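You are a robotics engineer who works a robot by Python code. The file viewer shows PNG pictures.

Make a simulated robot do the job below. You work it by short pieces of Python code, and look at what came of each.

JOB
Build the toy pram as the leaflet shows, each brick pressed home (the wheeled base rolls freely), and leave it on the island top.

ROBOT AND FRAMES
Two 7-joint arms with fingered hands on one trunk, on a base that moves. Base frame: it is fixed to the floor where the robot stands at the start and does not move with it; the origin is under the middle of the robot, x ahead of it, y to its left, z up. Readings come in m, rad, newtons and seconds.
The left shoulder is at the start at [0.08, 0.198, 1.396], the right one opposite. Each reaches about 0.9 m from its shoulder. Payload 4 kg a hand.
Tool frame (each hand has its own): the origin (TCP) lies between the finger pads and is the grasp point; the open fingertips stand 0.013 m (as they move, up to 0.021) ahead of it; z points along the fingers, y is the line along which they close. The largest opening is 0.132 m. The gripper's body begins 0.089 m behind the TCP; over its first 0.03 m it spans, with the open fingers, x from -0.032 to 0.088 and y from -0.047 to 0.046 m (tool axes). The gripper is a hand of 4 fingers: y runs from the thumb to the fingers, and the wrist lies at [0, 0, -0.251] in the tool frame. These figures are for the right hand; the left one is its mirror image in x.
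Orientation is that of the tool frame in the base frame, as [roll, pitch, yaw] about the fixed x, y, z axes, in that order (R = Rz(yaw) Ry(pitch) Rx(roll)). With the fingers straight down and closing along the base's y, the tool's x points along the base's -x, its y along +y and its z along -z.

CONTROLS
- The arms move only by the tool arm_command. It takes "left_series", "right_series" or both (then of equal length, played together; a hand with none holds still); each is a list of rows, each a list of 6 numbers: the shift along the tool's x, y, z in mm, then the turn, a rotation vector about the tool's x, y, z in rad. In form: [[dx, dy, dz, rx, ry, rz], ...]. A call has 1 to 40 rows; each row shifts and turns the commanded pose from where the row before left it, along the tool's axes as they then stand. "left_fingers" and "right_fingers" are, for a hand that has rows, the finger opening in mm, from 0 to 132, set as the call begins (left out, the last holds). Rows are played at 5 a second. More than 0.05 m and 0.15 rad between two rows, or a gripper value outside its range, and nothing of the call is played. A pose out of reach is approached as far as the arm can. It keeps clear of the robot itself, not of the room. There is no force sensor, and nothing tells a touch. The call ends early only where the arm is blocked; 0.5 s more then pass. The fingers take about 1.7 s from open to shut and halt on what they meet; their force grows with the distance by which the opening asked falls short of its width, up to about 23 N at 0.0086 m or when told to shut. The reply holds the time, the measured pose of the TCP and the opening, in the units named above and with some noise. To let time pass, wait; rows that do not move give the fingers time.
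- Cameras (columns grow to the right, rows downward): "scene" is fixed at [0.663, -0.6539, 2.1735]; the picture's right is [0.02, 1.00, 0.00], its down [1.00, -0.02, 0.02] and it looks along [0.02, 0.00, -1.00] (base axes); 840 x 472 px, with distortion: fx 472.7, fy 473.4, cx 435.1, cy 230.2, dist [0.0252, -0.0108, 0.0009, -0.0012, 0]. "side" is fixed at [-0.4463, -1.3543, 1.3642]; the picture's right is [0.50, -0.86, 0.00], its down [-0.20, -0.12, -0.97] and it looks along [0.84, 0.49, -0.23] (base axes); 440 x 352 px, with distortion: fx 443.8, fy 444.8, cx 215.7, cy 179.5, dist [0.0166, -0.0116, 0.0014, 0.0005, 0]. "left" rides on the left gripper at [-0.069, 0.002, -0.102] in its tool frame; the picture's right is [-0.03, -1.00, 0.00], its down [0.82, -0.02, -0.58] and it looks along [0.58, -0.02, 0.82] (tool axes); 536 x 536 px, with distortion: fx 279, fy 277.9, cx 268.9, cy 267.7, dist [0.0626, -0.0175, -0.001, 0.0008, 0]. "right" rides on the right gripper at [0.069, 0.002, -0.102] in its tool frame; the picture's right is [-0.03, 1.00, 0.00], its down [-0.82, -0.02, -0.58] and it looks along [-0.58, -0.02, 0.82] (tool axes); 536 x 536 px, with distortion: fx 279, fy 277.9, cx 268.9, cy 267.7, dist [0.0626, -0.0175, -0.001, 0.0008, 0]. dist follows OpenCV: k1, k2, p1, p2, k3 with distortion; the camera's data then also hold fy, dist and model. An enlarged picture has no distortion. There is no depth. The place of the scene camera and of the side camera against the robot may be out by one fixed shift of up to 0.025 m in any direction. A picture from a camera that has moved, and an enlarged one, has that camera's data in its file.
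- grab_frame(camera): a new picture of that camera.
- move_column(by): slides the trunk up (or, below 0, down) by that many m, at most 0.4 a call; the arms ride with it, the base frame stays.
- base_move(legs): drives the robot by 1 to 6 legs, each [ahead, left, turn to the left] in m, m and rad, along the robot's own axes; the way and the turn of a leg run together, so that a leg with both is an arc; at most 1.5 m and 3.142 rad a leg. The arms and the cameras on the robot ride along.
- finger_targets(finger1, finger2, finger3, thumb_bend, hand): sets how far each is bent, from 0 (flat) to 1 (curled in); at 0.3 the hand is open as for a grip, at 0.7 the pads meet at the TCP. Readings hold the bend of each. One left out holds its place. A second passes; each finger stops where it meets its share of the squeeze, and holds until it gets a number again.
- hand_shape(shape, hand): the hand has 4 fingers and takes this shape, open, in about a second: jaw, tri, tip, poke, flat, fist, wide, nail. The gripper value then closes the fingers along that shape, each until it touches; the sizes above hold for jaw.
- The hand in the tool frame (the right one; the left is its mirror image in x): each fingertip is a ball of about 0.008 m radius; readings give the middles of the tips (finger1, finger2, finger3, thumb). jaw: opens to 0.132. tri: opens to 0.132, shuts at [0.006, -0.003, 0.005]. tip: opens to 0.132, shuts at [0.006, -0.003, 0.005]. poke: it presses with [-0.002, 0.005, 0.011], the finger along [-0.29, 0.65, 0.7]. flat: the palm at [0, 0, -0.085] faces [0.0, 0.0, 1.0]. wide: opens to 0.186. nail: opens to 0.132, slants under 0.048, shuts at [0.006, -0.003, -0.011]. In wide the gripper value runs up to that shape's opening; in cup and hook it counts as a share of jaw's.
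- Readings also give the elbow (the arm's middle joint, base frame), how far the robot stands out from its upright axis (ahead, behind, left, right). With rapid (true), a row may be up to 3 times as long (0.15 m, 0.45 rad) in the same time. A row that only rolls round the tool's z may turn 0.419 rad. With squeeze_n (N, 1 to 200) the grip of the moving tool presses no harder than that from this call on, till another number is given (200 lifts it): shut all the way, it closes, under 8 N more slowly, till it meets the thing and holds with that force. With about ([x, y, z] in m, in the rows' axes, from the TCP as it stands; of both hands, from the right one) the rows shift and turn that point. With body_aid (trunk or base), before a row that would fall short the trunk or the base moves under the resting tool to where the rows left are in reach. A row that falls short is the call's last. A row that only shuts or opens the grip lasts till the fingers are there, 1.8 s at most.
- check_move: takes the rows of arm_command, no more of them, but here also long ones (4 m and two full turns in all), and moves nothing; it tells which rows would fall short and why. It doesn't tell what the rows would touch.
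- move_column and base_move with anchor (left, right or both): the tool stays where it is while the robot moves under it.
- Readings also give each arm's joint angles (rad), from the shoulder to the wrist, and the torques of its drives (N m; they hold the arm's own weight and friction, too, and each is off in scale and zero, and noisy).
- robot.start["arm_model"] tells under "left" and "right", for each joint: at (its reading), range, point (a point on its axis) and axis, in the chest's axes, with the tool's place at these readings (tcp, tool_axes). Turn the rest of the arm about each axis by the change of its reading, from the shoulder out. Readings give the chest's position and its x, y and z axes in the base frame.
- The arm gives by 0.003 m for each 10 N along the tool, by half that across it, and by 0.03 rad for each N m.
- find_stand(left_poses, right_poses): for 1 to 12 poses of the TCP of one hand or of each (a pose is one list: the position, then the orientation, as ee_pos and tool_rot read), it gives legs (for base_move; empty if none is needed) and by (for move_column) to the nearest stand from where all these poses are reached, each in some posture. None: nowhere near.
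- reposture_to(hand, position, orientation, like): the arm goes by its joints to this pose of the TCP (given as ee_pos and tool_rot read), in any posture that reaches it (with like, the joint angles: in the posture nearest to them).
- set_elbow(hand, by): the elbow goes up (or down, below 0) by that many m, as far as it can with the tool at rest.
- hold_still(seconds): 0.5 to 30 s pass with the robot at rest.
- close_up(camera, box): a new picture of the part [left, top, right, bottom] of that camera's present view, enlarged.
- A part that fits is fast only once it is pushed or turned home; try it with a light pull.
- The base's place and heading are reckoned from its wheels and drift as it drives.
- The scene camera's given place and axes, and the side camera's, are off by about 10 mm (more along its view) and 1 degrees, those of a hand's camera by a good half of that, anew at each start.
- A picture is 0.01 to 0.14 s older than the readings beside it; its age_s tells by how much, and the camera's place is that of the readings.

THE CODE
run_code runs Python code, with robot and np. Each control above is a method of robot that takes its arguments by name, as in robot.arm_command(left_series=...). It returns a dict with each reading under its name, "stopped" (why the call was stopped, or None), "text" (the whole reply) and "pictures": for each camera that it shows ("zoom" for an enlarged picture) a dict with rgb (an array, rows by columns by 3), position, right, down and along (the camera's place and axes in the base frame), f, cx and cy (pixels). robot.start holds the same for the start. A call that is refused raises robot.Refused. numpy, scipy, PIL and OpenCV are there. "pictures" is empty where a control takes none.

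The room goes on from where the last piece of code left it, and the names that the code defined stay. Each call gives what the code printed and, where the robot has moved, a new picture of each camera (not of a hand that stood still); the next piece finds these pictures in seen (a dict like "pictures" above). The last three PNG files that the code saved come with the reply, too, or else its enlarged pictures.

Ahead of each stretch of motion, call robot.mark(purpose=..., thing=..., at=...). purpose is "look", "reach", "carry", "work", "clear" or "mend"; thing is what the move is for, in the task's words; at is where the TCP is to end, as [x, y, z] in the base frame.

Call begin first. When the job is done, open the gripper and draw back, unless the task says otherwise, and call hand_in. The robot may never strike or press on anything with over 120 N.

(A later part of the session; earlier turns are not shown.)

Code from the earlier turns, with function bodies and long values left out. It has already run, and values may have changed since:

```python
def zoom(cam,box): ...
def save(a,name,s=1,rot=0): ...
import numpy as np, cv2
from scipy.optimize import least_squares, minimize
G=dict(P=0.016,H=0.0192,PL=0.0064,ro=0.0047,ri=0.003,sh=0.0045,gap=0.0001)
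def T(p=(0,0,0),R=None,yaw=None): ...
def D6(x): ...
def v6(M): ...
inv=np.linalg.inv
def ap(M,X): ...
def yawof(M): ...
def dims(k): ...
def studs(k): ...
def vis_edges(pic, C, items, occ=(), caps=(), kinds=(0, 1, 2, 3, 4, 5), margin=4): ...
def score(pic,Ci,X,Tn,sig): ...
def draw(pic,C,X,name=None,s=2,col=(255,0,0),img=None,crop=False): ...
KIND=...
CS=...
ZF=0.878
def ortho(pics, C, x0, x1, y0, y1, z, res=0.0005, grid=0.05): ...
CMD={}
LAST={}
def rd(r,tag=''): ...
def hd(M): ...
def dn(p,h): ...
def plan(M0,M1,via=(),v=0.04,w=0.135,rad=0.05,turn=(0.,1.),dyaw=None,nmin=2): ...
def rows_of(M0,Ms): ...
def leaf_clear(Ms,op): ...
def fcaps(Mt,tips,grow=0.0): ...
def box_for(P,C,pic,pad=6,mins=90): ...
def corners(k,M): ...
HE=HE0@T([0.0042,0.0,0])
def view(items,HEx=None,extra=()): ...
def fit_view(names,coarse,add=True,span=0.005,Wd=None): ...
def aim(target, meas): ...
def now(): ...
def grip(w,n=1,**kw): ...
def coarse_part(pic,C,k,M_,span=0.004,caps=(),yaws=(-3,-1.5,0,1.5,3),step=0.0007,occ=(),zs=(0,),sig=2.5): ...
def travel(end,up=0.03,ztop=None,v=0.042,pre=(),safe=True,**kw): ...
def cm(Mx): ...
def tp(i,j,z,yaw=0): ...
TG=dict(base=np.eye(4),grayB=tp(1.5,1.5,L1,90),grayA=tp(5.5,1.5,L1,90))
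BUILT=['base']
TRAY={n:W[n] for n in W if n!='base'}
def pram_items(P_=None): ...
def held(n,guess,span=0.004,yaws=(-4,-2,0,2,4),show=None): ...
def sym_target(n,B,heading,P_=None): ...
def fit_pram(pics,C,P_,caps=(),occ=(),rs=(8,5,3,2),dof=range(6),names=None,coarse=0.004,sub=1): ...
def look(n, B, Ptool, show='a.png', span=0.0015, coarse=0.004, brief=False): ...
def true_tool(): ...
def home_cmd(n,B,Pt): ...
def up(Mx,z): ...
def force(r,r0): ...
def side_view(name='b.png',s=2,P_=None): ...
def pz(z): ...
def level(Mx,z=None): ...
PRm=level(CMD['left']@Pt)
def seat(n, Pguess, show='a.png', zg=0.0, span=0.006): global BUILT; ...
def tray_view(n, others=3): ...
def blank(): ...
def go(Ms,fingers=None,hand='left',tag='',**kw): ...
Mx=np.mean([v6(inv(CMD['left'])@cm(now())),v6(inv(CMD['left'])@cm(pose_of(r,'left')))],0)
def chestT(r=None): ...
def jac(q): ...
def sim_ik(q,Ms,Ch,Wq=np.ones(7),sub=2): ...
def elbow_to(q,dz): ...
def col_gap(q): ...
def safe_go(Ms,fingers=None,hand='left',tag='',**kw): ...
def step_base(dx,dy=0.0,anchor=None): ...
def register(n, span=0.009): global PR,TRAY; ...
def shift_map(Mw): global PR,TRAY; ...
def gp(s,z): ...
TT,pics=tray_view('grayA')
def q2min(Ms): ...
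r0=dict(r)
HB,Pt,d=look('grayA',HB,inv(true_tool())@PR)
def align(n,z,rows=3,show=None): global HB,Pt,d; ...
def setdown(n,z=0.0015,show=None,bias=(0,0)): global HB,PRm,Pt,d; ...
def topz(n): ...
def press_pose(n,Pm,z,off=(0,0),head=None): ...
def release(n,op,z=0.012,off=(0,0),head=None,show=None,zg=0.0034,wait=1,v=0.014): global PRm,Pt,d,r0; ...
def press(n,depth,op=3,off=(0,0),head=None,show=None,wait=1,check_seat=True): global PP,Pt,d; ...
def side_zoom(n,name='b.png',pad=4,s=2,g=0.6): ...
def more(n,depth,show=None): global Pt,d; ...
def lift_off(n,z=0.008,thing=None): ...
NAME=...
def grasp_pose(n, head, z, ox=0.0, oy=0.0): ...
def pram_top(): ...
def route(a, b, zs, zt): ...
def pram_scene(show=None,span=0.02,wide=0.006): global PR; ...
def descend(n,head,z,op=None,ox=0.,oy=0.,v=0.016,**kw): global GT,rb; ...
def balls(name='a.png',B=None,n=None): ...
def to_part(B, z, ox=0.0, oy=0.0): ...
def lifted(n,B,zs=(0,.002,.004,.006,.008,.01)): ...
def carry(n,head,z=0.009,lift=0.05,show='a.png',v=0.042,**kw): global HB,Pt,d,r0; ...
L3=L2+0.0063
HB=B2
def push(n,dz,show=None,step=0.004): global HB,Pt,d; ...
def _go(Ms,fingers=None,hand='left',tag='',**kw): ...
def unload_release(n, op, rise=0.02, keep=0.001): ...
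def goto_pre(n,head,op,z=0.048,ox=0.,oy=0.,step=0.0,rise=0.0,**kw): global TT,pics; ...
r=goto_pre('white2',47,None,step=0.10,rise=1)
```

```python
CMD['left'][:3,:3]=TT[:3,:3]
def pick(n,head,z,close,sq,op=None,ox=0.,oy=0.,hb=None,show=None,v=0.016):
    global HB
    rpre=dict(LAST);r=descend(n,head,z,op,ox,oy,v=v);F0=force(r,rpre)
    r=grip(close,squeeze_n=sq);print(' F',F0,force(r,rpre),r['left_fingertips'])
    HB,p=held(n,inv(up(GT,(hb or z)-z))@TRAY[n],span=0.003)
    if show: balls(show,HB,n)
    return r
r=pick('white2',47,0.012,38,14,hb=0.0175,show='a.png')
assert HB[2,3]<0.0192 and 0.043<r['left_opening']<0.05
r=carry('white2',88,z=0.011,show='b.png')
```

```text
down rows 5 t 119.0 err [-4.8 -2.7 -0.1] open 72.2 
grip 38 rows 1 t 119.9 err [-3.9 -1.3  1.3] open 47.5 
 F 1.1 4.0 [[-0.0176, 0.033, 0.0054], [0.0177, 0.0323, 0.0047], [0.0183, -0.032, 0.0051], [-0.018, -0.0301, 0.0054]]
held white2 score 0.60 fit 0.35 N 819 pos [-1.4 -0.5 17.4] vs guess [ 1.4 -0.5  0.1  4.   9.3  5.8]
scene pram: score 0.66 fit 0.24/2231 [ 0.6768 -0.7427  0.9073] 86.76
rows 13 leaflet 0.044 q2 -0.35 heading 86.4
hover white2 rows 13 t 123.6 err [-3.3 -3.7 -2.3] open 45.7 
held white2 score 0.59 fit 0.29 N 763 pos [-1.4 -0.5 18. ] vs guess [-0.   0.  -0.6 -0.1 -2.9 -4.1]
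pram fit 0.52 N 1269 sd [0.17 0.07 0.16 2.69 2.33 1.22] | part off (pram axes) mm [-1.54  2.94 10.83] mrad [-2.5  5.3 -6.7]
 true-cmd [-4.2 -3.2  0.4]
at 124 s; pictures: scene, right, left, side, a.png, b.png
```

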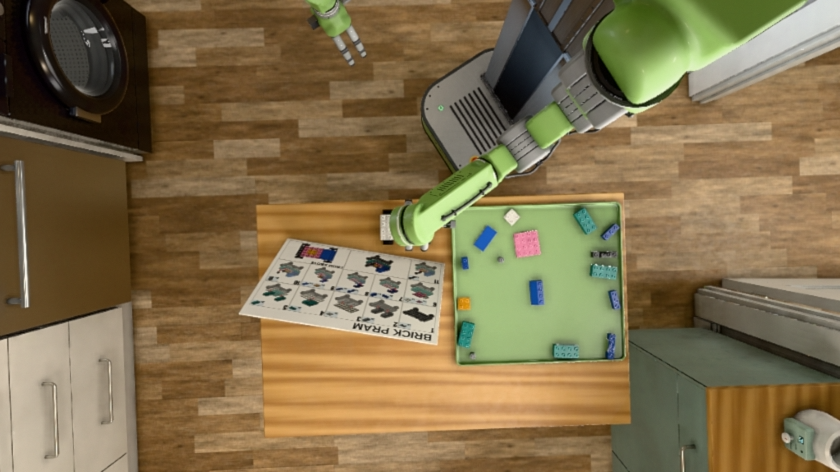

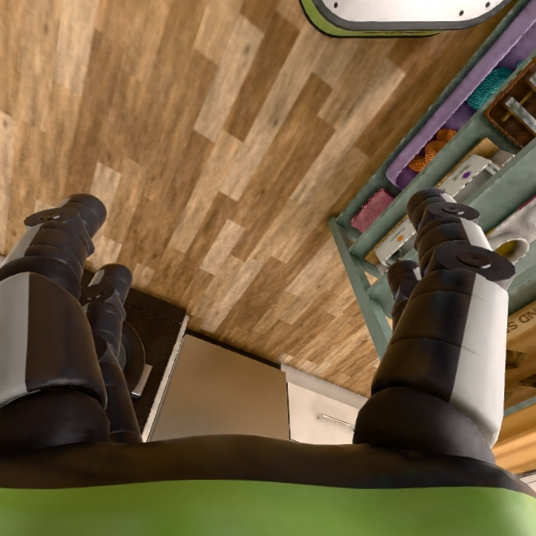

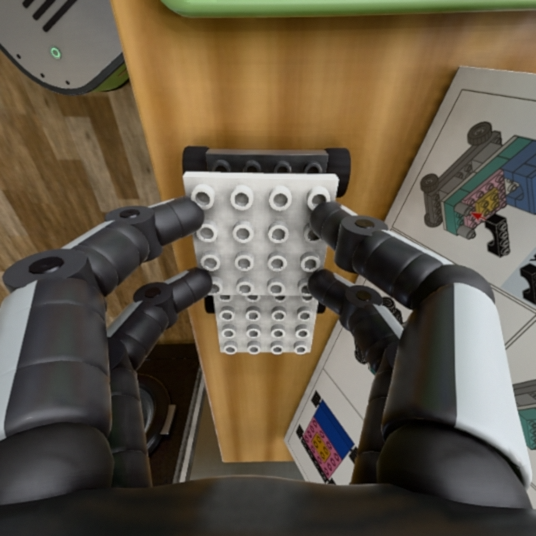

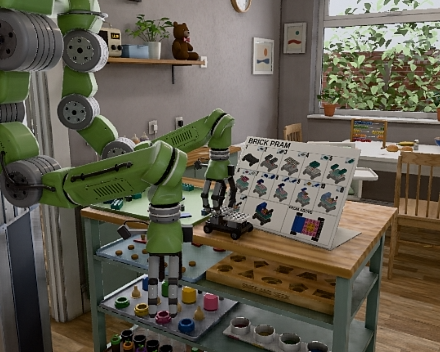

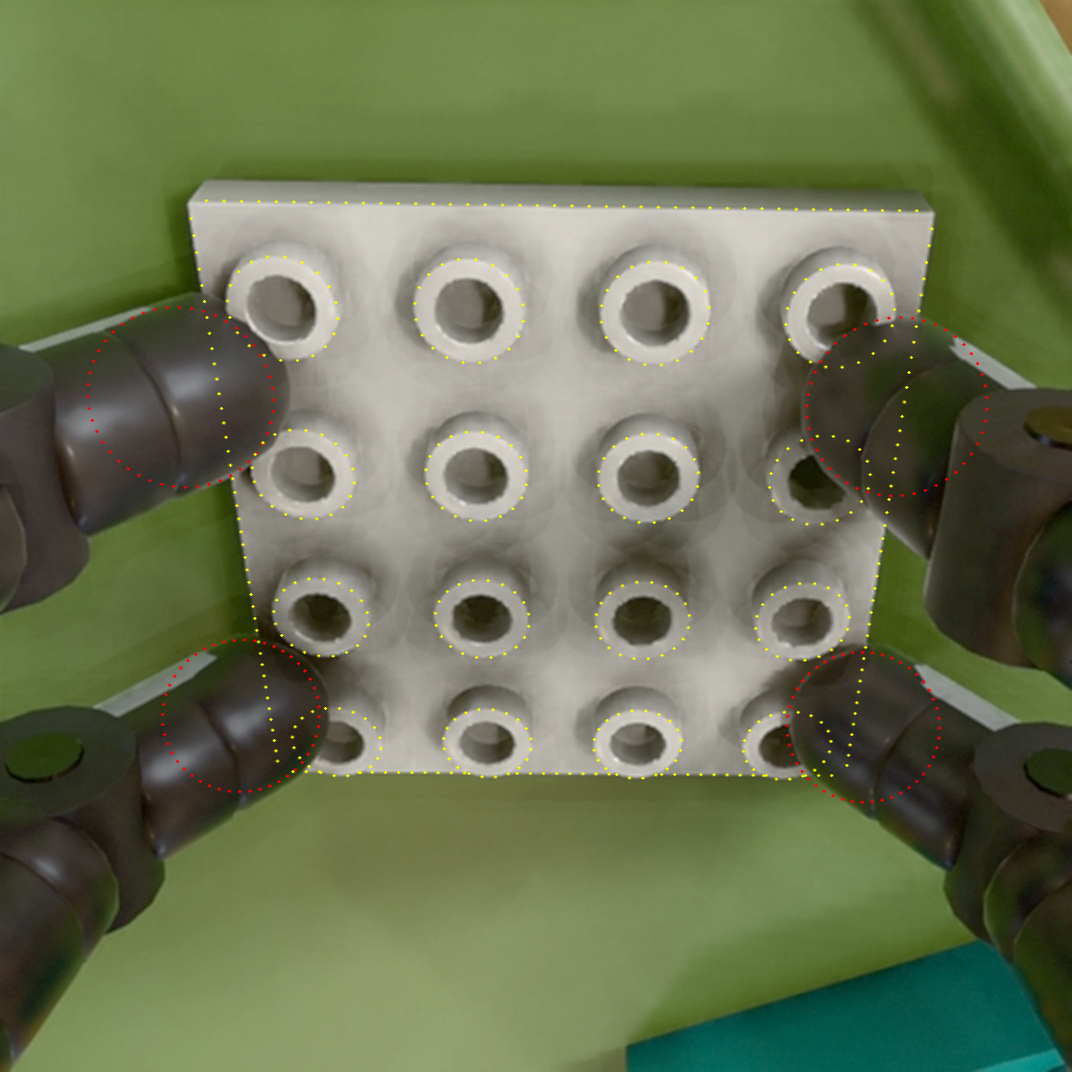

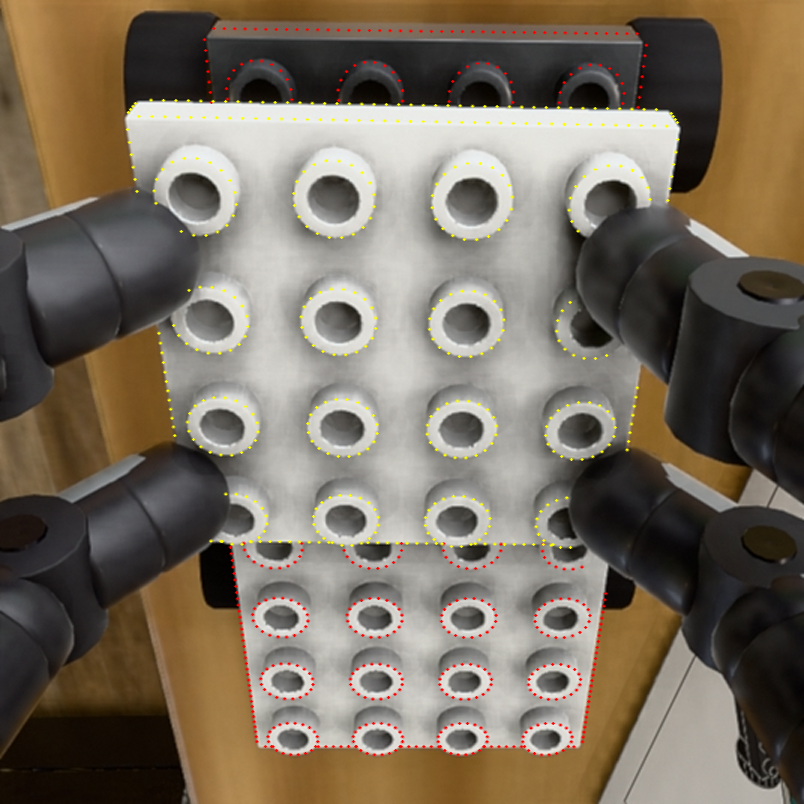

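```python
def look(n,B,Ptool,show='a.png',span=0.0015,coarse=0.004,multi=True):
    global LOOKS
    f=robot.grab_frame(camera='left')['pictures']['left'];caps=fcaps(np.eye(4),LAST['left_fingertips'],-0.0005)
    B,p=held(n,B,span=span,yaws=(-2,-1,0,1,2))
    allc=np.vstack([corners(k,M_) for k,M_ in pram_items(Ptool)[-5:]]+[corners(KIND['base'],Ptool)]);allc=allc[ap(inv(HE),allc)[:,2]>0.03]
    q=zoom('left',box_for(allc,HE,f,pad=10));occ=[(KIND[n],B)]
    X,Tn,K=vis_edges(q,HE,pram_items(Ptool),occ,caps,kinds=(0,1,2,3,4));Xl=ap(inv(Ptool),X);Tl=Tn@Ptool[:3,:3];st=max(1,len(X)//500);Xs=Xl[::st];Ts=Tl[::st];Ci=inv(HE)
    g=np.arange(-coarse,coarse+1e-6,0.0007);Dx=np.array([[a,b,c] for a in g for b in g for c in np.arange(-0.003,0.0031,0.001)]);cand=[]
    for a in np.radians([-.7,0,.7]):
        Ma=Ptool@T(yaw=a);s=score(q,Ci,ap(Ma,Xs)[None]+(Dx@Ptool[:3,:3].T)[:,None],(Ts@Ma[:3,:3].T)[None],2.5)
        cand+=[(s[i],Ptool@T(Dx[i],yaw=a)) for i in np.argsort(-s)[:2]]
    cand.sort(key=lambda c:-c[0]);res=[]
    for s0,P0 in cand[:2]:
        o=minimize(lambda x:-score(q,Ci,ap(Mx:=P0@D6(x*[1e-3,1e-3,1e-3,1e-2,1e-2,1e-2]),Xs),Ts@Mx[:3,:3].T,1.5)+0.004*(x[3]**2+x[4]**2),np.zeros(6),method='Powell',options=dict(maxfev=500,xtol=0.02,ftol=1e-3))
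        res.append((-o.fun,P0@D6(o.x*[1e-3,1e-3,1e-3,1e-2,1e-2,1e-2])))
    s0,P0=max(res,key=lambda c:c[0])
    Pt,e,N,sd=fit_pram([q,p],HE,P0,caps,occ,coarse=0,rs=(3,2,2))
    d=v6(inv(Pt)@B@inv(TG[n])@T(TG[n][:3,3]));d[:3]-=TG[n][:3,3]
    print('pram %.2f fit %.2f/%d sd'%(s0,e,N),np.round(sd[:3]*1000,2),'| OFF mm',np.round(d[:3]*1000,2),'mrad',np.round(d[3:]*1000,1))
    LOOKS.append(dict(n=n,pics=[q,p],B=B.copy(),Pt=Pt.copy(),caps=caps,built=list(BUILT)))
    if show:
        X,Tn,K=vis_edges(q,HE,pram_items(Pt),occ,caps,kinds=(0,2));img=draw(q,HE,X,None,1.5)
        X,Tn,K=vis_edges(q,HE,occ,(),caps,kinds=(0,2,3,4));draw(q,HE,X,show,1.5,(255,255,0),img)
    return B,Pt,d
LOOKS=[]
HB,Pt,d=look('white2',HB,Pt)
```

```text
held white2 score 0.59 fit 0.30 N 760 pos [-1.4 -0.5 18. ] vs guess [-0.   0.   0.   0.3  0.2  0.2]
pram 0.62 fit 0.29/1397 sd [0.08 0.06 0.08] | OFF mm [-0.48  2.94 12.33] mrad [-3.2 -2.3 -6.2]
at 124 s; pictures: a.png
```

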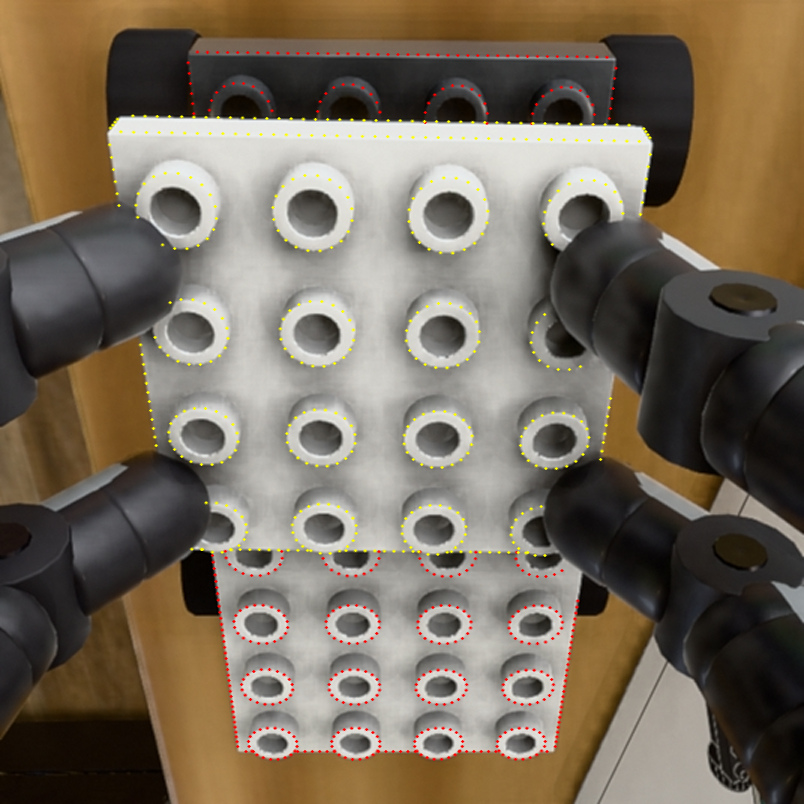

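```python
def align(n,z,bias=(0,0),show=None):
    global HB,Pt,d
    Cp=CMD['left'].copy();Pm=Cp@Pt;HC=T(Pm[:3,:3]@np.r_[bias,0])@home_cmd(n,HB,Pt)
    r=go(plan(Cp,up(HC,z),v=0.01,w=0.04,nmin=2),tag='align')
    HB,Pt,d=look(n,HB,inv(CMD['left'])@Pm,show=show,coarse=0.0015);return r
def setdown(n,z=0.0015,show=None,bias=(0,0),zc=0.0056):
    global HB,Pt,d,PRm
    Cp=CMD['left'].copy();PRm=Cp@Pt;z0=d[2];HC=T(PRm[:3,:3]@np.r_[bias,0])@home_cmd(n,HB,Pt)
    zs=[max(zc,z0-0.0015)]+([zc] if z0>zc+0.002 else [])+[0.0040,z]
    r=go([up(HC,x) for x in zs],tag='set down')
    HB,Pt,d=look(n,HB,inv(up(CMD['left'],0.0015))@PRm,show=show,coarse=0.0015);print(' F',force(r,r0));return r
r=align('white2',0.008,bias=(0.0001,0))
r=setdown('white2',bias=(0.0000,0),zc=0.007);side_zoom('white2');
```

```text
align rows 2 t 124.5 err [-2.6 -3.7 -0.5] open 45.7 
held white2 score 0.59 fit 0.30 N 754 pos [-1.4 -0.5 18. ] vs guess [-0.  -0.  -0.  -0.1  0.5 -0.1]
pram 0.65 fit 0.32/1466 sd [0.08 0.06 0.08] | OFF mm [ 1.28 -0.12  8.79] mrad [-2.8 -4.3  4.4]
set down rows 3 t 125.3 err [-2.4 -3.9  1.7] open 45.7 
held white2 score 0.57 fit 0.28 N 750 pos [-1.4 -0.9 17.9] vs guess [-0.  -0.4  0.1 -2.4 -4.1 -1.7]
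pram 0.69 fit 0.34/1453 sd [0.07 0.06 0.07] | OFF mm [0.25 0.06 3.48] mrad [2.  1.  1.1]
 F 4.2
at 126 s; pictures: scene, left, side, b.png
```

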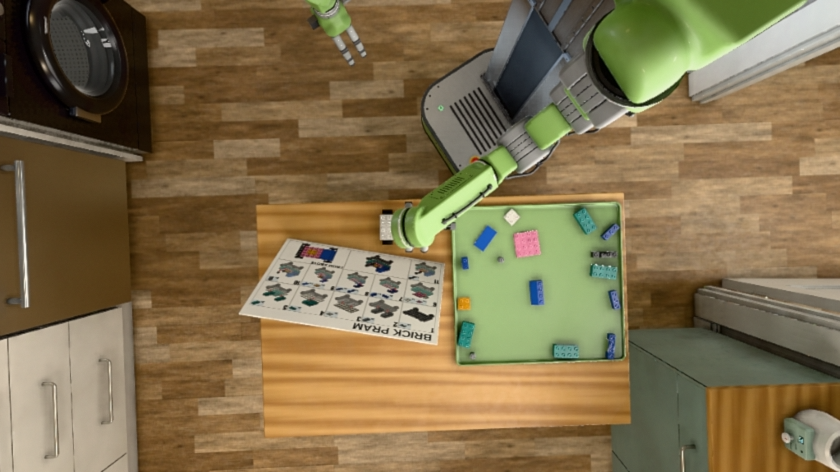

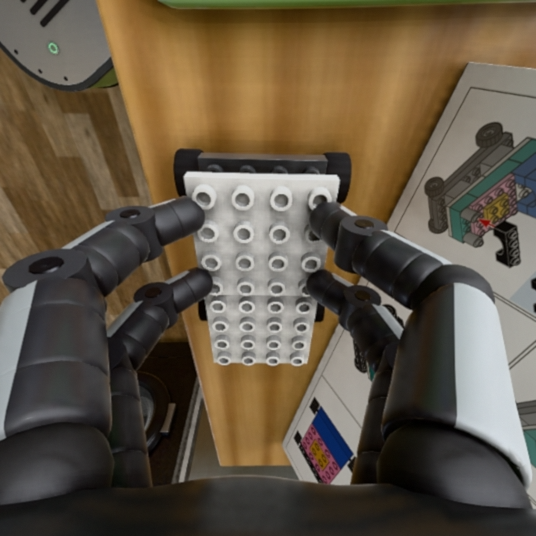

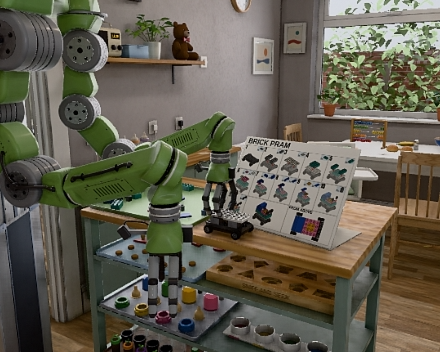

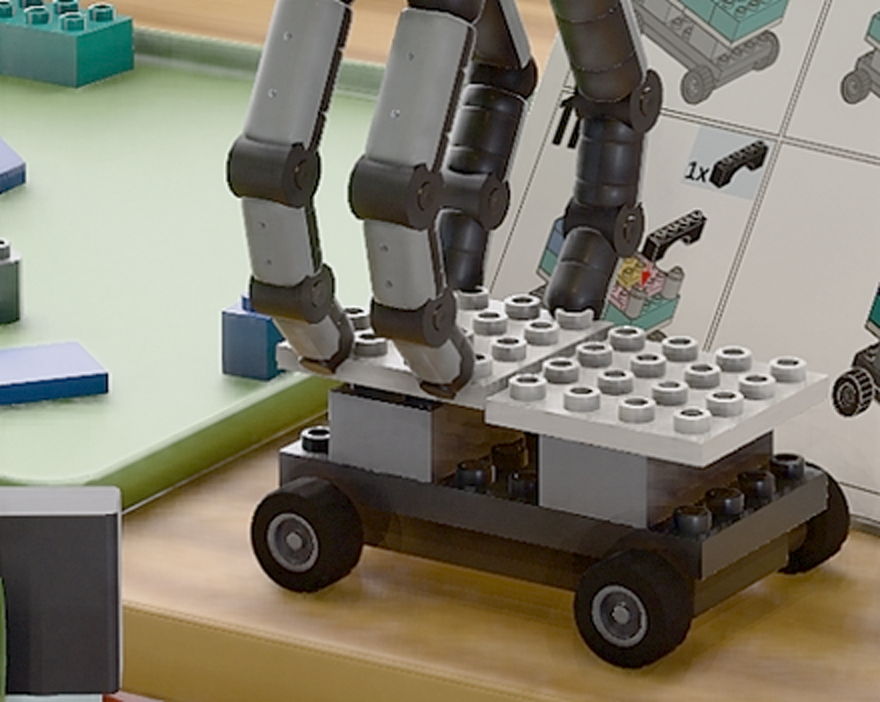

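```python
r=push('white2',0.018);side_zoom('white2');
```

```text
push rows 5 t 127.3 err [-3.8 -7.2 15.4] open 46.2 
 F 33.6 [[-0.017, 0.0309, 0.0043], [0.0169, 0.0313, 0.0051], [0.0178, -0.0306, 0.0054], [-0.0181, -0.0285, 0.0052]]
held white2 score 0.54 fit 0.29 N 747 pos [-1.5 -1.  17.2] vs guess [  0.1  -0.1   0.7   2.4 -16.3  -0.2]
pram 0.68 fit 0.37/1414 sd [0.08 0.06 0.07] | OFF mm [0.33 0.07 0.38] mrad [-1.9 -2.1  1.6]
 give/roll [  0.3  -0.5 -16.6   1.9 -18.3  -3.4]
at 128 s; pictures: scene, left, side, b.png
```

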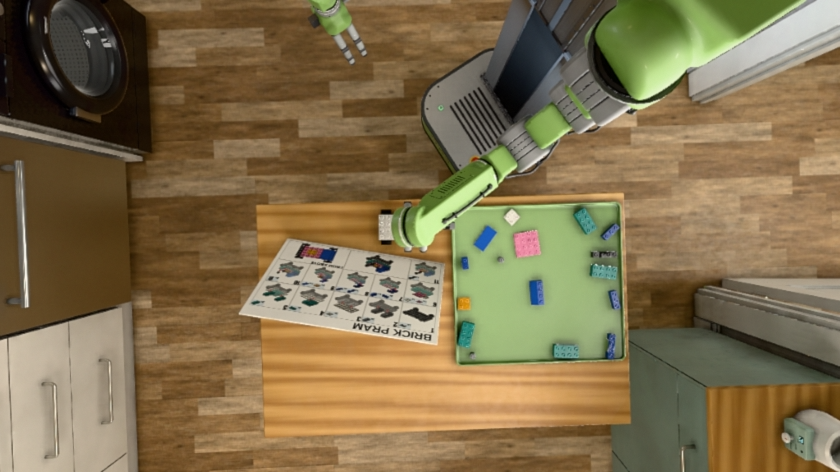

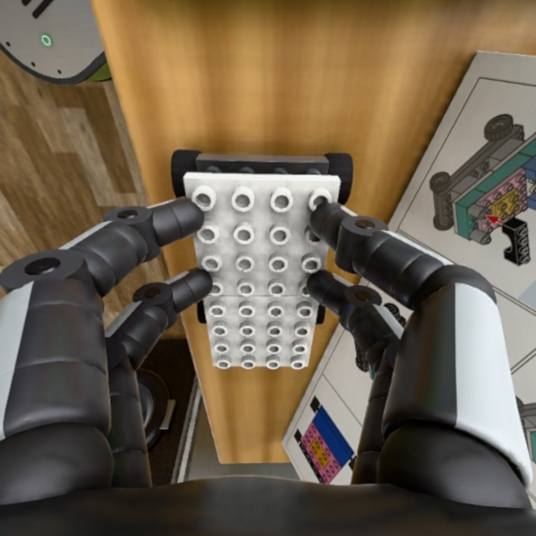

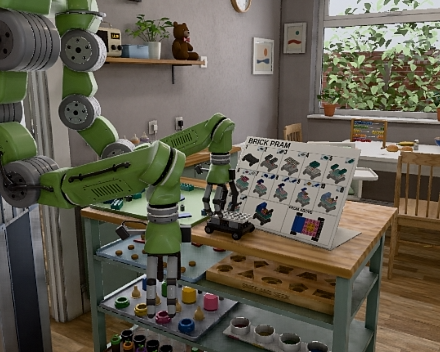

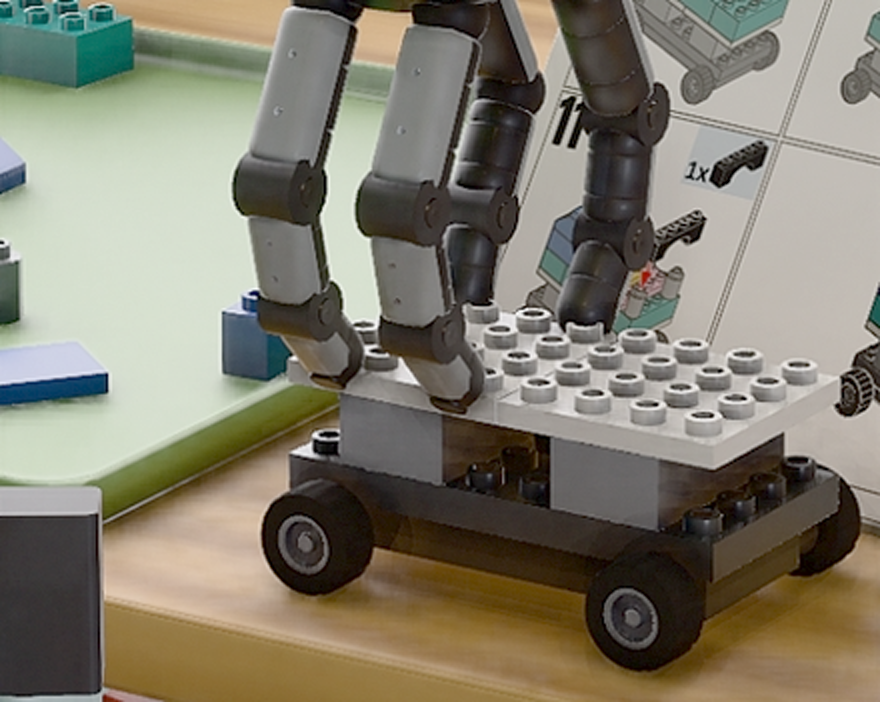

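```python
SC2=[zoom('scene',[u,v,u+140,v+79]) for u in(445,492) for v in(198,245,290)]
im=ortho(SC2,CS,0.62,1.075,-0.65,-0.15,ZF+0.0105,0.00035,0)
g=im.astype(float);exg=(g[...,1]-g[...,0])
def cross(line,inc):
    s=np.convolve(line,np.ones(3)/3,'same');i=np.where(s>4)[0];return i[0] if inc else i[-1]
res=0.00035
near=[(0.62+res*cross(exg[:150,c],1),-0.65+res*c) for c in range(200,1250,50)]
far=[(0.62+res*(1150+cross(exg[1150:,c],0)),-0.65+res*c) for c in range(200,1250,50)]
lft=[(0.62+res*k,-0.65+res*cross(exg[k,:150],1)) for k in range(150,1150,50)]
rgt=[(0.62+res*k,-0.65+res*(1250+cross(exg[k,1250:1385],0))) for k in range(150,800,50)]
from scipy.stats import theilslopes
ln=[theilslopes(np.array(a)[:,0],np.array(a)[:,1])[:2] for a in(near,far)]+[theilslopes(np.array(a)[:,1],np.array(a)[:,0])[:2] for a in(lft,rgt)]
print(ln);ty=-np.arctan(np.mean([ln[0][0],ln[1][0],-ln[2][0]]))
xa,xb=[l[0]*-0.4+l[1] for l in ln[:2]];ya,yb=[l[0]*0.85+l[1] for l in ln[2:]];print(xa,xb,ya,yb,np.degrees(ty))
TRAYF=T([(xa+xb)/2,(ya+yb)/2,ZF],yaw=ty);TH=np.array([(xb-xa)/2,(yb-ya)/2])
_sm=shift_map
def shift_map(Mw):
    global TRAYF
    _sm(Mw);TRAYF=Mw@TRAYF
def finger_pts(op,pairs=(-1,1),op2=None):
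    S=[]
    for sx in(-1,1):
        y=(op if sx in pairs or op2 is None else op2)/2+0.008;s=np.radians(55-(y*1000-9)*0.75)
        for sy in(-1,1):
            c=np.array([sx*0.018,sy*y,0.005]);u=np.array([0,sy*np.sin(s),-np.cos(s)]);b=np.array([0,sy*np.cos(s),np.sin(s)])
            S+=[(c+u*t,0.008,sx) for t in(0,.005,.01,.015)]+[(c+u*0.025,0.0105,sx),(c+u*0.025+[0,sy*.005,-.012],0.009,sx)]
            S+=[(c+b*0.0078-u*t+[dx,0,0],0.0008,sx) for t in(0.0072,0.003,-0.001) for dx in(-.005,0,.005)]
    return np.array([s[0] for s in S]),np.array([s[1] for s in S]),np.array([s[2] for s in S])
def sd_box(P,lo,hi):
    q=np.maximum(lo-P,P-hi);return np.linalg.norm(np.maximum(q,0),axis=1)+np.minimum(q.max(1),0)
def clearance(Mt,op,skip=(),items=None,rim=True,fp=None):
    S,R,sx=fp or finger_pts(op);P=ap(Mt,S);out={}
    if rim:
        Q=ap(inv(TRAYF),P);w=0.0038
        out['rim']=min((sd_box(Q,np.array(lo),np.array(hi))-R).min() for lo,hi in(((-TH[0],-1,0),(-TH[0]+w,1,.011)),((TH[0]-w,-1,0),(TH[0],1,.011)),((-1,-TH[1],0),(1,-TH[1]+w,.011)),((-1,TH[1]-w,0),(1,TH[1],.011))))
    for n,M_ in (items or TRAY).items():
        if n in skip: continue
        k=KIND[n];a,b,h=dims(k);Q=ap(inv(M_),P);dd=sd_box(Q,np.array([-a,-b,0]),np.array([a,b,h]))
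        for c in studs(k):
            rr=np.linalg.norm(Q[:,:2]-c,axis=1)-G['ro'];zz=Q[:,2]-h-G['sh'];dd=np.minimum(dd,np.hypot(np.maximum(rr,0),np.maximum(zz,0))+np.minimum(np.maximum(rr,zz),0))
        out[n]=(dd-R).min()
    return {k:round(float(v)*1000,1) for k,v in out.items() if v<0.006}
for n in('teal1','teal2','teal3','teal4'):
    y0=np.degrees(yawof(TRAY[n]));print(n,np.round(TRAY[n][:2,3],3),round(y0))
    for hd_,op,oxs in((y0,0.038,(0,)),(y0+90,0.070,(-.018,.018))):
        for ox in oxs: print('   head',round(hd_),'op',op,'ox',ox,[clearance(grasp_pose(n,hd_,z,ox),op,[n]) for z in(0.0165,0.020)])
for P in ap(TRAYF,[[a*TH[0],b*TH[1],0] for a in(-1,1) for b in(-1,1)]): cv2.circle(im,(int((P[1]+0.65)/res),int((P[0]-0.62)/res)),4,(255,0,0),-1)
save(im,'a.png',0.8)
```

```text
[(np.float64(0.03250000000000038), np.float64(0.6534625000000002)), (np.float64(0.03279220779220807), np.float64(1.0732308441558442)), (np.float64(-0.03240384615384613), np.float64(-0.6035712740384616)), (np.float64(-0.031111111111111204), np.float64(-0.15506111111111107))]
0.6404625 1.060113961038961 -0.6311145432692308 -0.1815055555555556 -1.8651980262793106
teal1 [ 0.694 -0.272] 29
   head 29 op 0.038 ox 0 [{}, {}]
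   head 119 op 0.07 ox -0.018 [{'rim': -1.4}, {'rim': 0.2}]
   head 119 op 0.07 ox 0.018 [{'rim': -1.5, 'blue3a': -3.9}, {'rim': -0.3, 'blue3a': -2.0}]
teal2 [ 0.83  -0.232] 79
   head 79 op 0.038 ox 0 [{'blue3b': 2.9, 'blackarch': -5.6}, {'blue3b': 5.9, 'blackarch': -3.9}]
   head 169 op 0.07 ox -0.018 [{'rim': -2.9, 'blue3b': 2.7}, {'rim': -1.8, 'blue3b': 2.7}]
   head 169 op 0.07 ox 0.018 [{'rim': -7.5, 'blackarch': -0.2}, {'rim': -4.0, 'blackarch': -0.2}]
teal3 [ 1.032 -0.345] 85
   head 85 op 0.038 ox 0 [{'rim': -7.5}, {'rim': -4.0}]
   head 175 op 0.07 ox -0.018 [{'rim': -5.4}, {'rim': -3.2}]
   head 175 op 0.07 ox 0.018 [{}, {}]
teal4 [ 0.97  -0.605] -17
   head -17 op 0.038 ox 0 [{'rim': -7.3}, {'rim': -4.0}]
   head 73 op 0.07 ox -0.018 [{'rim': -4.9}, {'rim': -3.0}]
   head 73 op 0.07 ox 0.018 [{'round2': -8.6}, {'round2': -8.0}]
at 128 s; pictures: a.png
```

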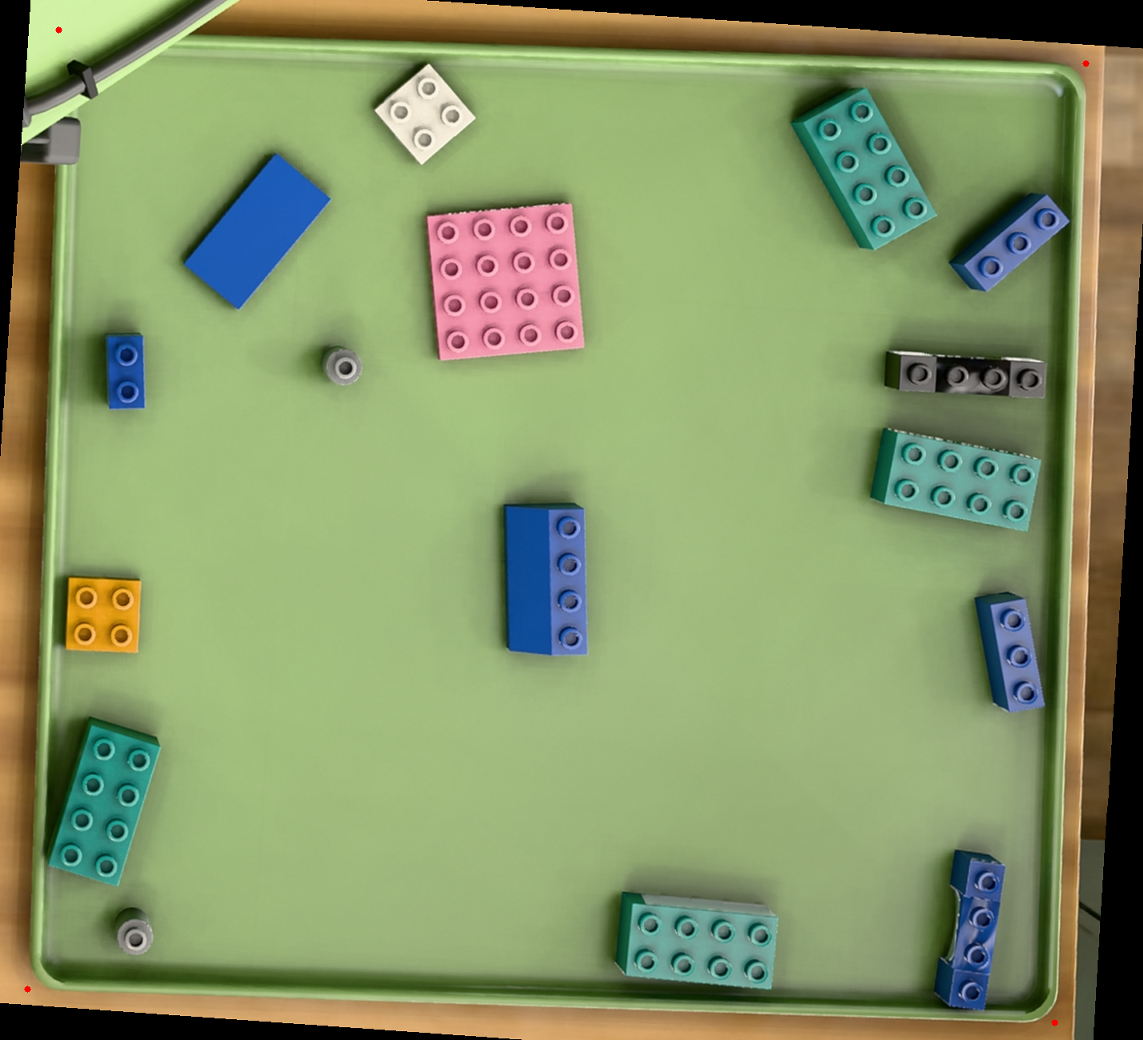

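```python
unload_release('white2',72)
r=goto_pre('teal4',-17,None,rise=1);print(r['left_joint angles'])
ps=pram_scene();side_zoom('white2')
def hook_path(n,head,op,sgn,smax,zend,ox=0.,s0=0.0,marg=1.0):
    out=[]
    for s in np.linspace(s0,smax,5):
        for z in np.arange(zend,0.035,0.0005):
            c=clearance(grasp_pose(n,head,z,ox,-sgn*s),op,list(TRAY))
            if c.get('rim',9)>=marg: break
        out.append((round(s,4),round(z,4),clearance(grasp_pose(n,head,z,ox,-sgn*s),op,[n])))
    return out
for x in hook_path('teal4',-17,0.040,1,0.020,0.0155,s0=0.002): print(x)
```

```text
unload rows 3 t 128.6 err [-2.2 -3.8 -0.1] open 46.1 
open rows 1 t 129.8 err [-3.  -2.  -1.4] open 73.2 
rows 19 leaflet 0.018 q2 -0.41 heading -17.1
pre teal4 rows 19 t 134.1 err [-2.3 -0.4 -0.5] open 72.2 
tray view ['teal4', 'round2', 'yellow', 'blue2'] score 0.61 fit 0.51 true-cmd [-2.9 -1.5  2.7] [ 3.5 -2.8 -0.4] part moved [-0.1 -0.  -1.7]
[0.667, 0.429, 0.569, 0.623, 2.501, 1.969, -2.117]
scene pram: score 0.70 fit 0.21/2344 [ 0.677  -0.7436  0.9073] 86.48
(np.float64(0.002), np.float64(0.0285), {'rim': 1.2})
(np.float64(0.0065), np.float64(0.0285), {'rim': 1.2})
(np.float64(0.011), np.float64(0.0255), {'rim': 1.3})
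(np.float64(0.0155), np.float64(0.0185), {'rim': 1.1})
(np.float64(0.02), np.float64(0.0155), {'rim': 2.5})
at 134 s; pictures: scene, right, left, side, b.png
```

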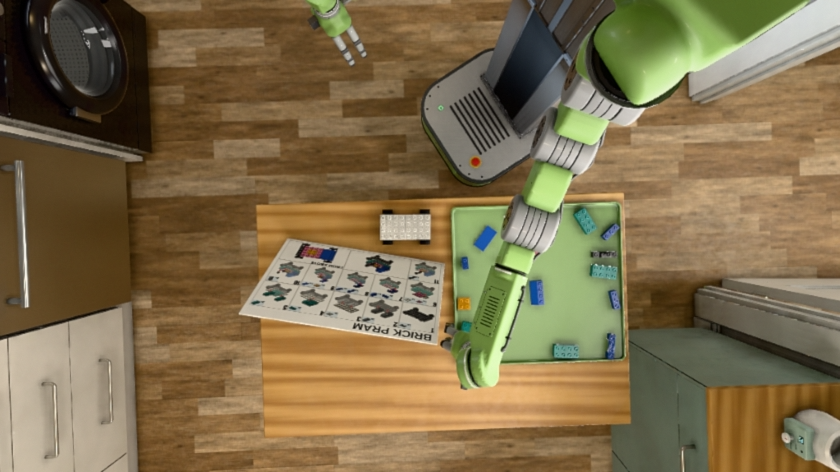

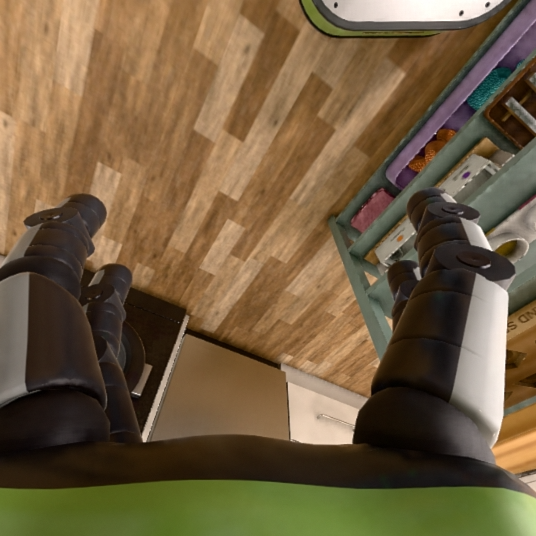

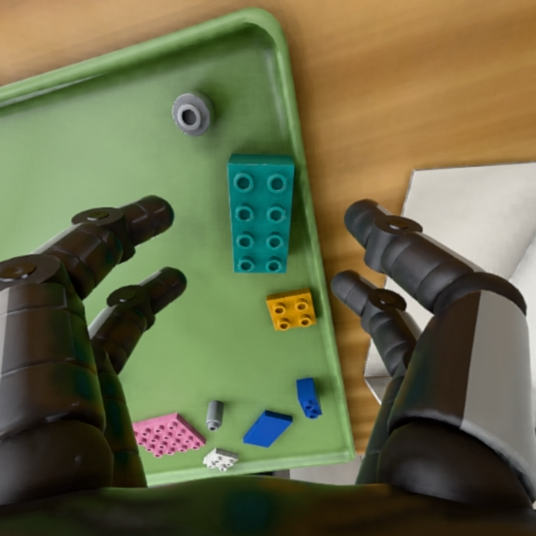

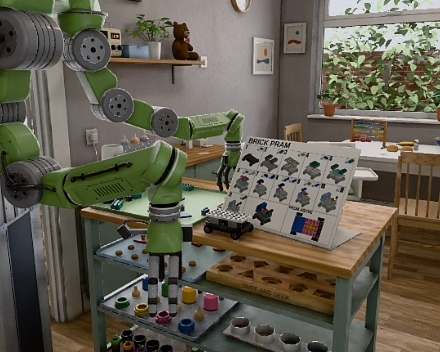

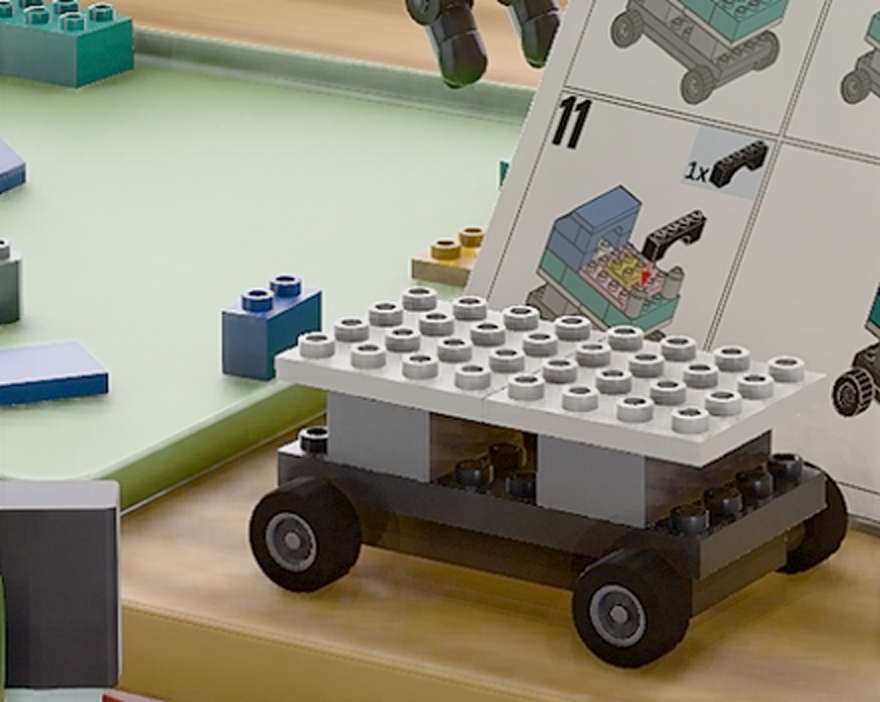

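```python
OFF=np.array([0.0032,0.0022,-0.002])
def hook(n,head,op,path,sgn=1,ox=0.):
    global GT
    Ms=[aim(grasp_pose(n,head,z,ox,-sgn*s),TT) for s,z in path];GT=grasp_pose(n,head,path[-1][1],ox,-sgn*path[-1][0])
    r=go(Ms,fingers=op,tag='hook',squeeze_n=200);return r
rpre=dict(LAST)
r=hook('teal4',-17,40,[(0.0005,0.048),(0.001,0.044),(0.002,0.035),(0.003,0.0285),(0.007,0.028),(0.0115,0.025),(0.016,0.019),(0.020,0.0152)])
Bg=T([0,-0.004,0])@inv(grasp_pose('teal4',-17,0.0158))@TRAY['teal4'];B0,p=held('teal4',Bg);print(force(r,rpre),r['left_fingertips'])
r=grip(8,squeeze_n=12);print(force(r,rpre),r['left_fingertips'])
Bg=lifted('teal4',T([0,-B0[1,3],0])@B0);HB,p=held('teal4',Bg,span=0.002);balls('a.png',HB,'teal4')
```

```text
hook rows 8 t 136.3 err [-3.1 -0.9  0. ] open 39.3 
held teal4 score 0.65 fit 0.35 N 539 pos [ 0.2 -4.  16.5] vs guess [-0.2 -0.  -0.7 -6.1  8.4  2.6]
1.9 [[-0.018, 0.0279, 0.0055], [0.0181, 0.0278, 0.0044], [0.0182, -0.0278, 0.006], [-0.0197, -0.0281, 0.0038]]
grip 8 rows 1 t 137.9 err [-3.3 -1.9  0.7] open 17.9 
0.9 [[-0.0182, 0.0184, 0.0049], [0.0181, 0.018, 0.0056], [0.0188, -0.0179, 0.0045], [-0.0195, -0.0157, 0.0045]]
sunk? [(0, 0.62), (0.002, 0.52), (0.004, 0.42), (0.006, 0.28), (0.008, 0.19), (0.01, 0.15)]
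held teal4 score 0.64 fit 0.34 N 507 pos [ 0.8  0.7 16.5] vs guess [-0.4  0.2 -0.1  0.2  7.1  0.8]
at 138 s; pictures: scene, left, side, a.png
```

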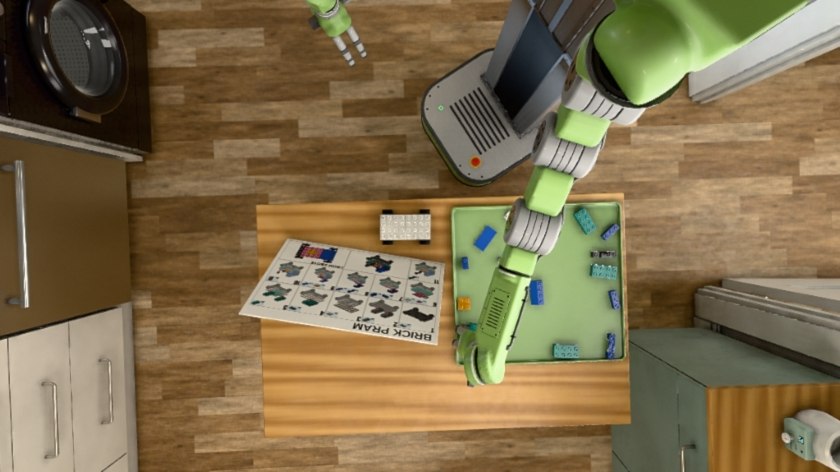

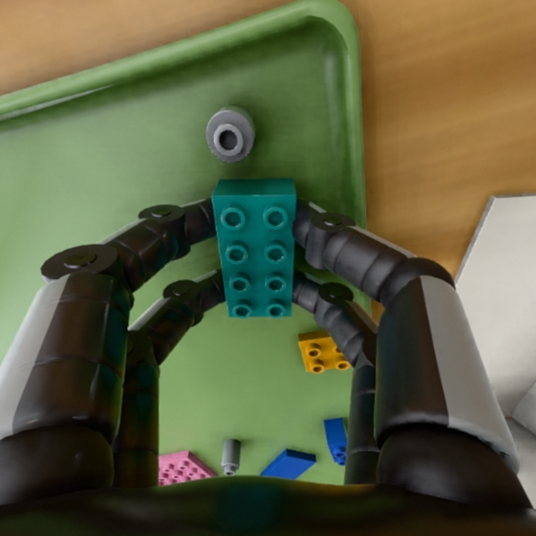

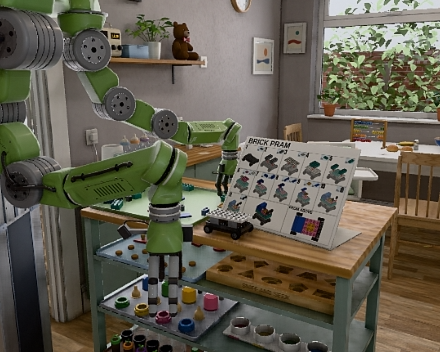

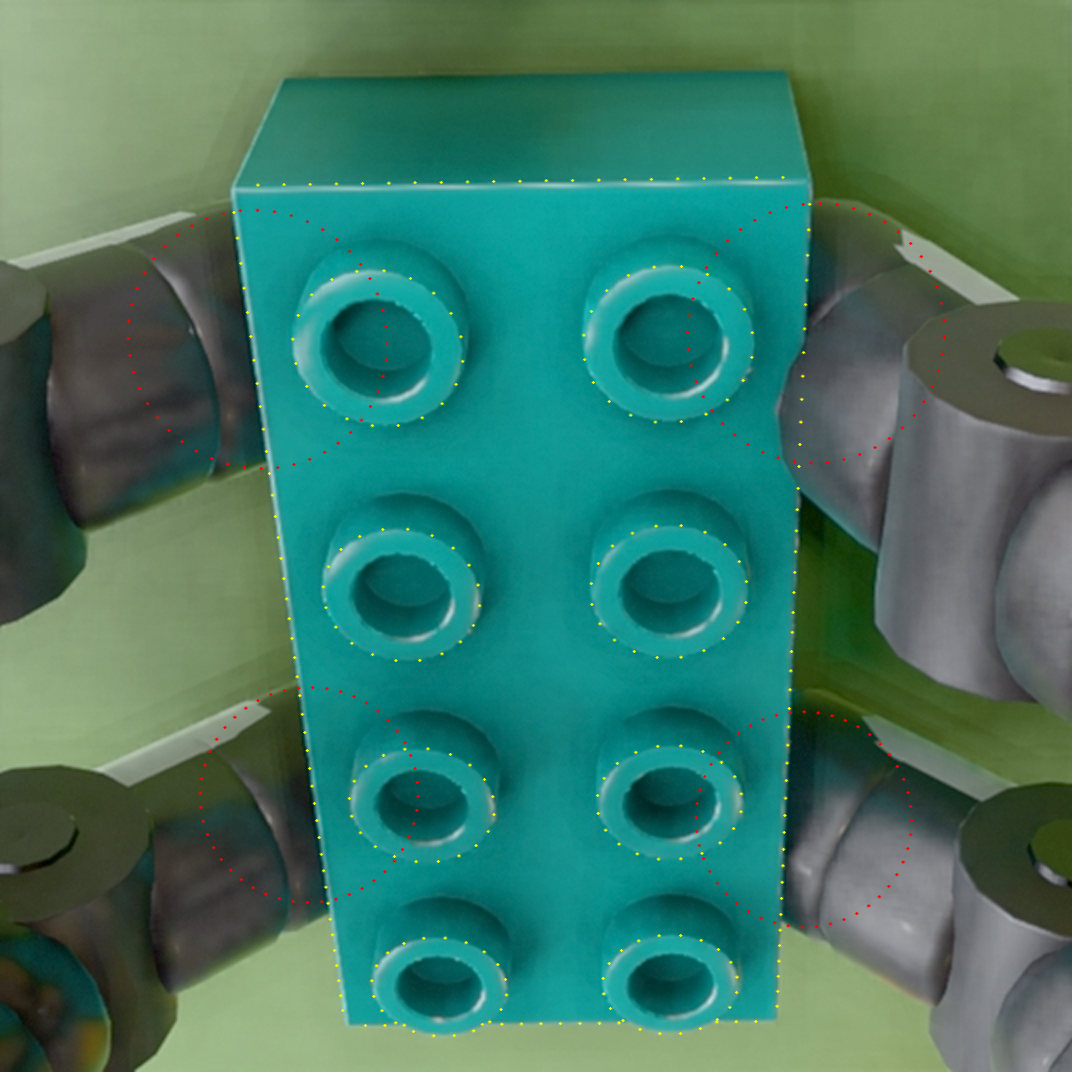

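```python
import inspect
TG['teal4']=tp(3.5,0.5,L3,0)
f=robot.grab_frame(camera='scene')['pictures']['scene'];save(f['rgb'],'a.png',1.5)
f=robot.grab_frame(camera='left')['pictures']['left'];save(f['rgb'],'b.png',1.5)
f=robot.grab_frame(camera='side')['pictures']['side'];save(f['rgb'],'c.png',2)
print(HB, LAST['left_fingertips'], LAST['left_opening'])
print({k:(np.round(v[:3,3],3),round(np.degrees(yawof(v)))) for k,v in TRAY.items()})
```

```text
[[-0.9991  0.0383 -0.0154  0.0008]
 [ 0.0382  0.9993  0.0062  0.0007]
 [ 0.0157  0.0056 -0.9999  0.0165]
 [ 0.      0.      0.      1.    ]] [[-0.0182, 0.0184, 0.0049], [0.0181, 0.018, 0.0056], [0.0188, -0.0179, 0.0045], [-0.0195, -0.0157, 0.0045]] 0.0179
{'teal1': (array([ 0.694, -0.272,  0.887]), 29), 'teal2': (array([ 0.83 , -0.232,  0.887]), 79), 'teal3': (array([ 1.032, -0.345,  0.887]), 85), 'teal4': (array([ 0.97 , -0.605,  0.887]), -17), 'pink': (array([ 0.744, -0.428,  0.887]), 95), 'white22': (array([ 0.67 , -0.463,  0.887]), 41), 'blue3a': (array([ 0.726, -0.208,  0.887]), 130), 'blue3b': (array([ 0.905, -0.208,  0.887]), 10), 'blue2': (array([ 0.782, -0.595,  0.887]), 2), 'bluearch': (array([ 1.027, -0.226,  0.887]), -9), 'slope': (array([ 0.873, -0.411,  0.887]), 1), 'yellow': (array([ 0.89 , -0.605,  0.887]), 88), 'tile': (array([ 0.721, -0.537,  0.887]), 140), 'round1': (array([ 0.78 , -0.501,  0.887]), 86), 'round2': (array([ 1.026, -0.591,  0.887]), 86), 'blackarch': (array([ 0.784, -0.228,  0.887]), 87)}
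(op, pairs=(-1, 1), op2=None)
at 138 s; pictures: a.png, b.png, c.png
```

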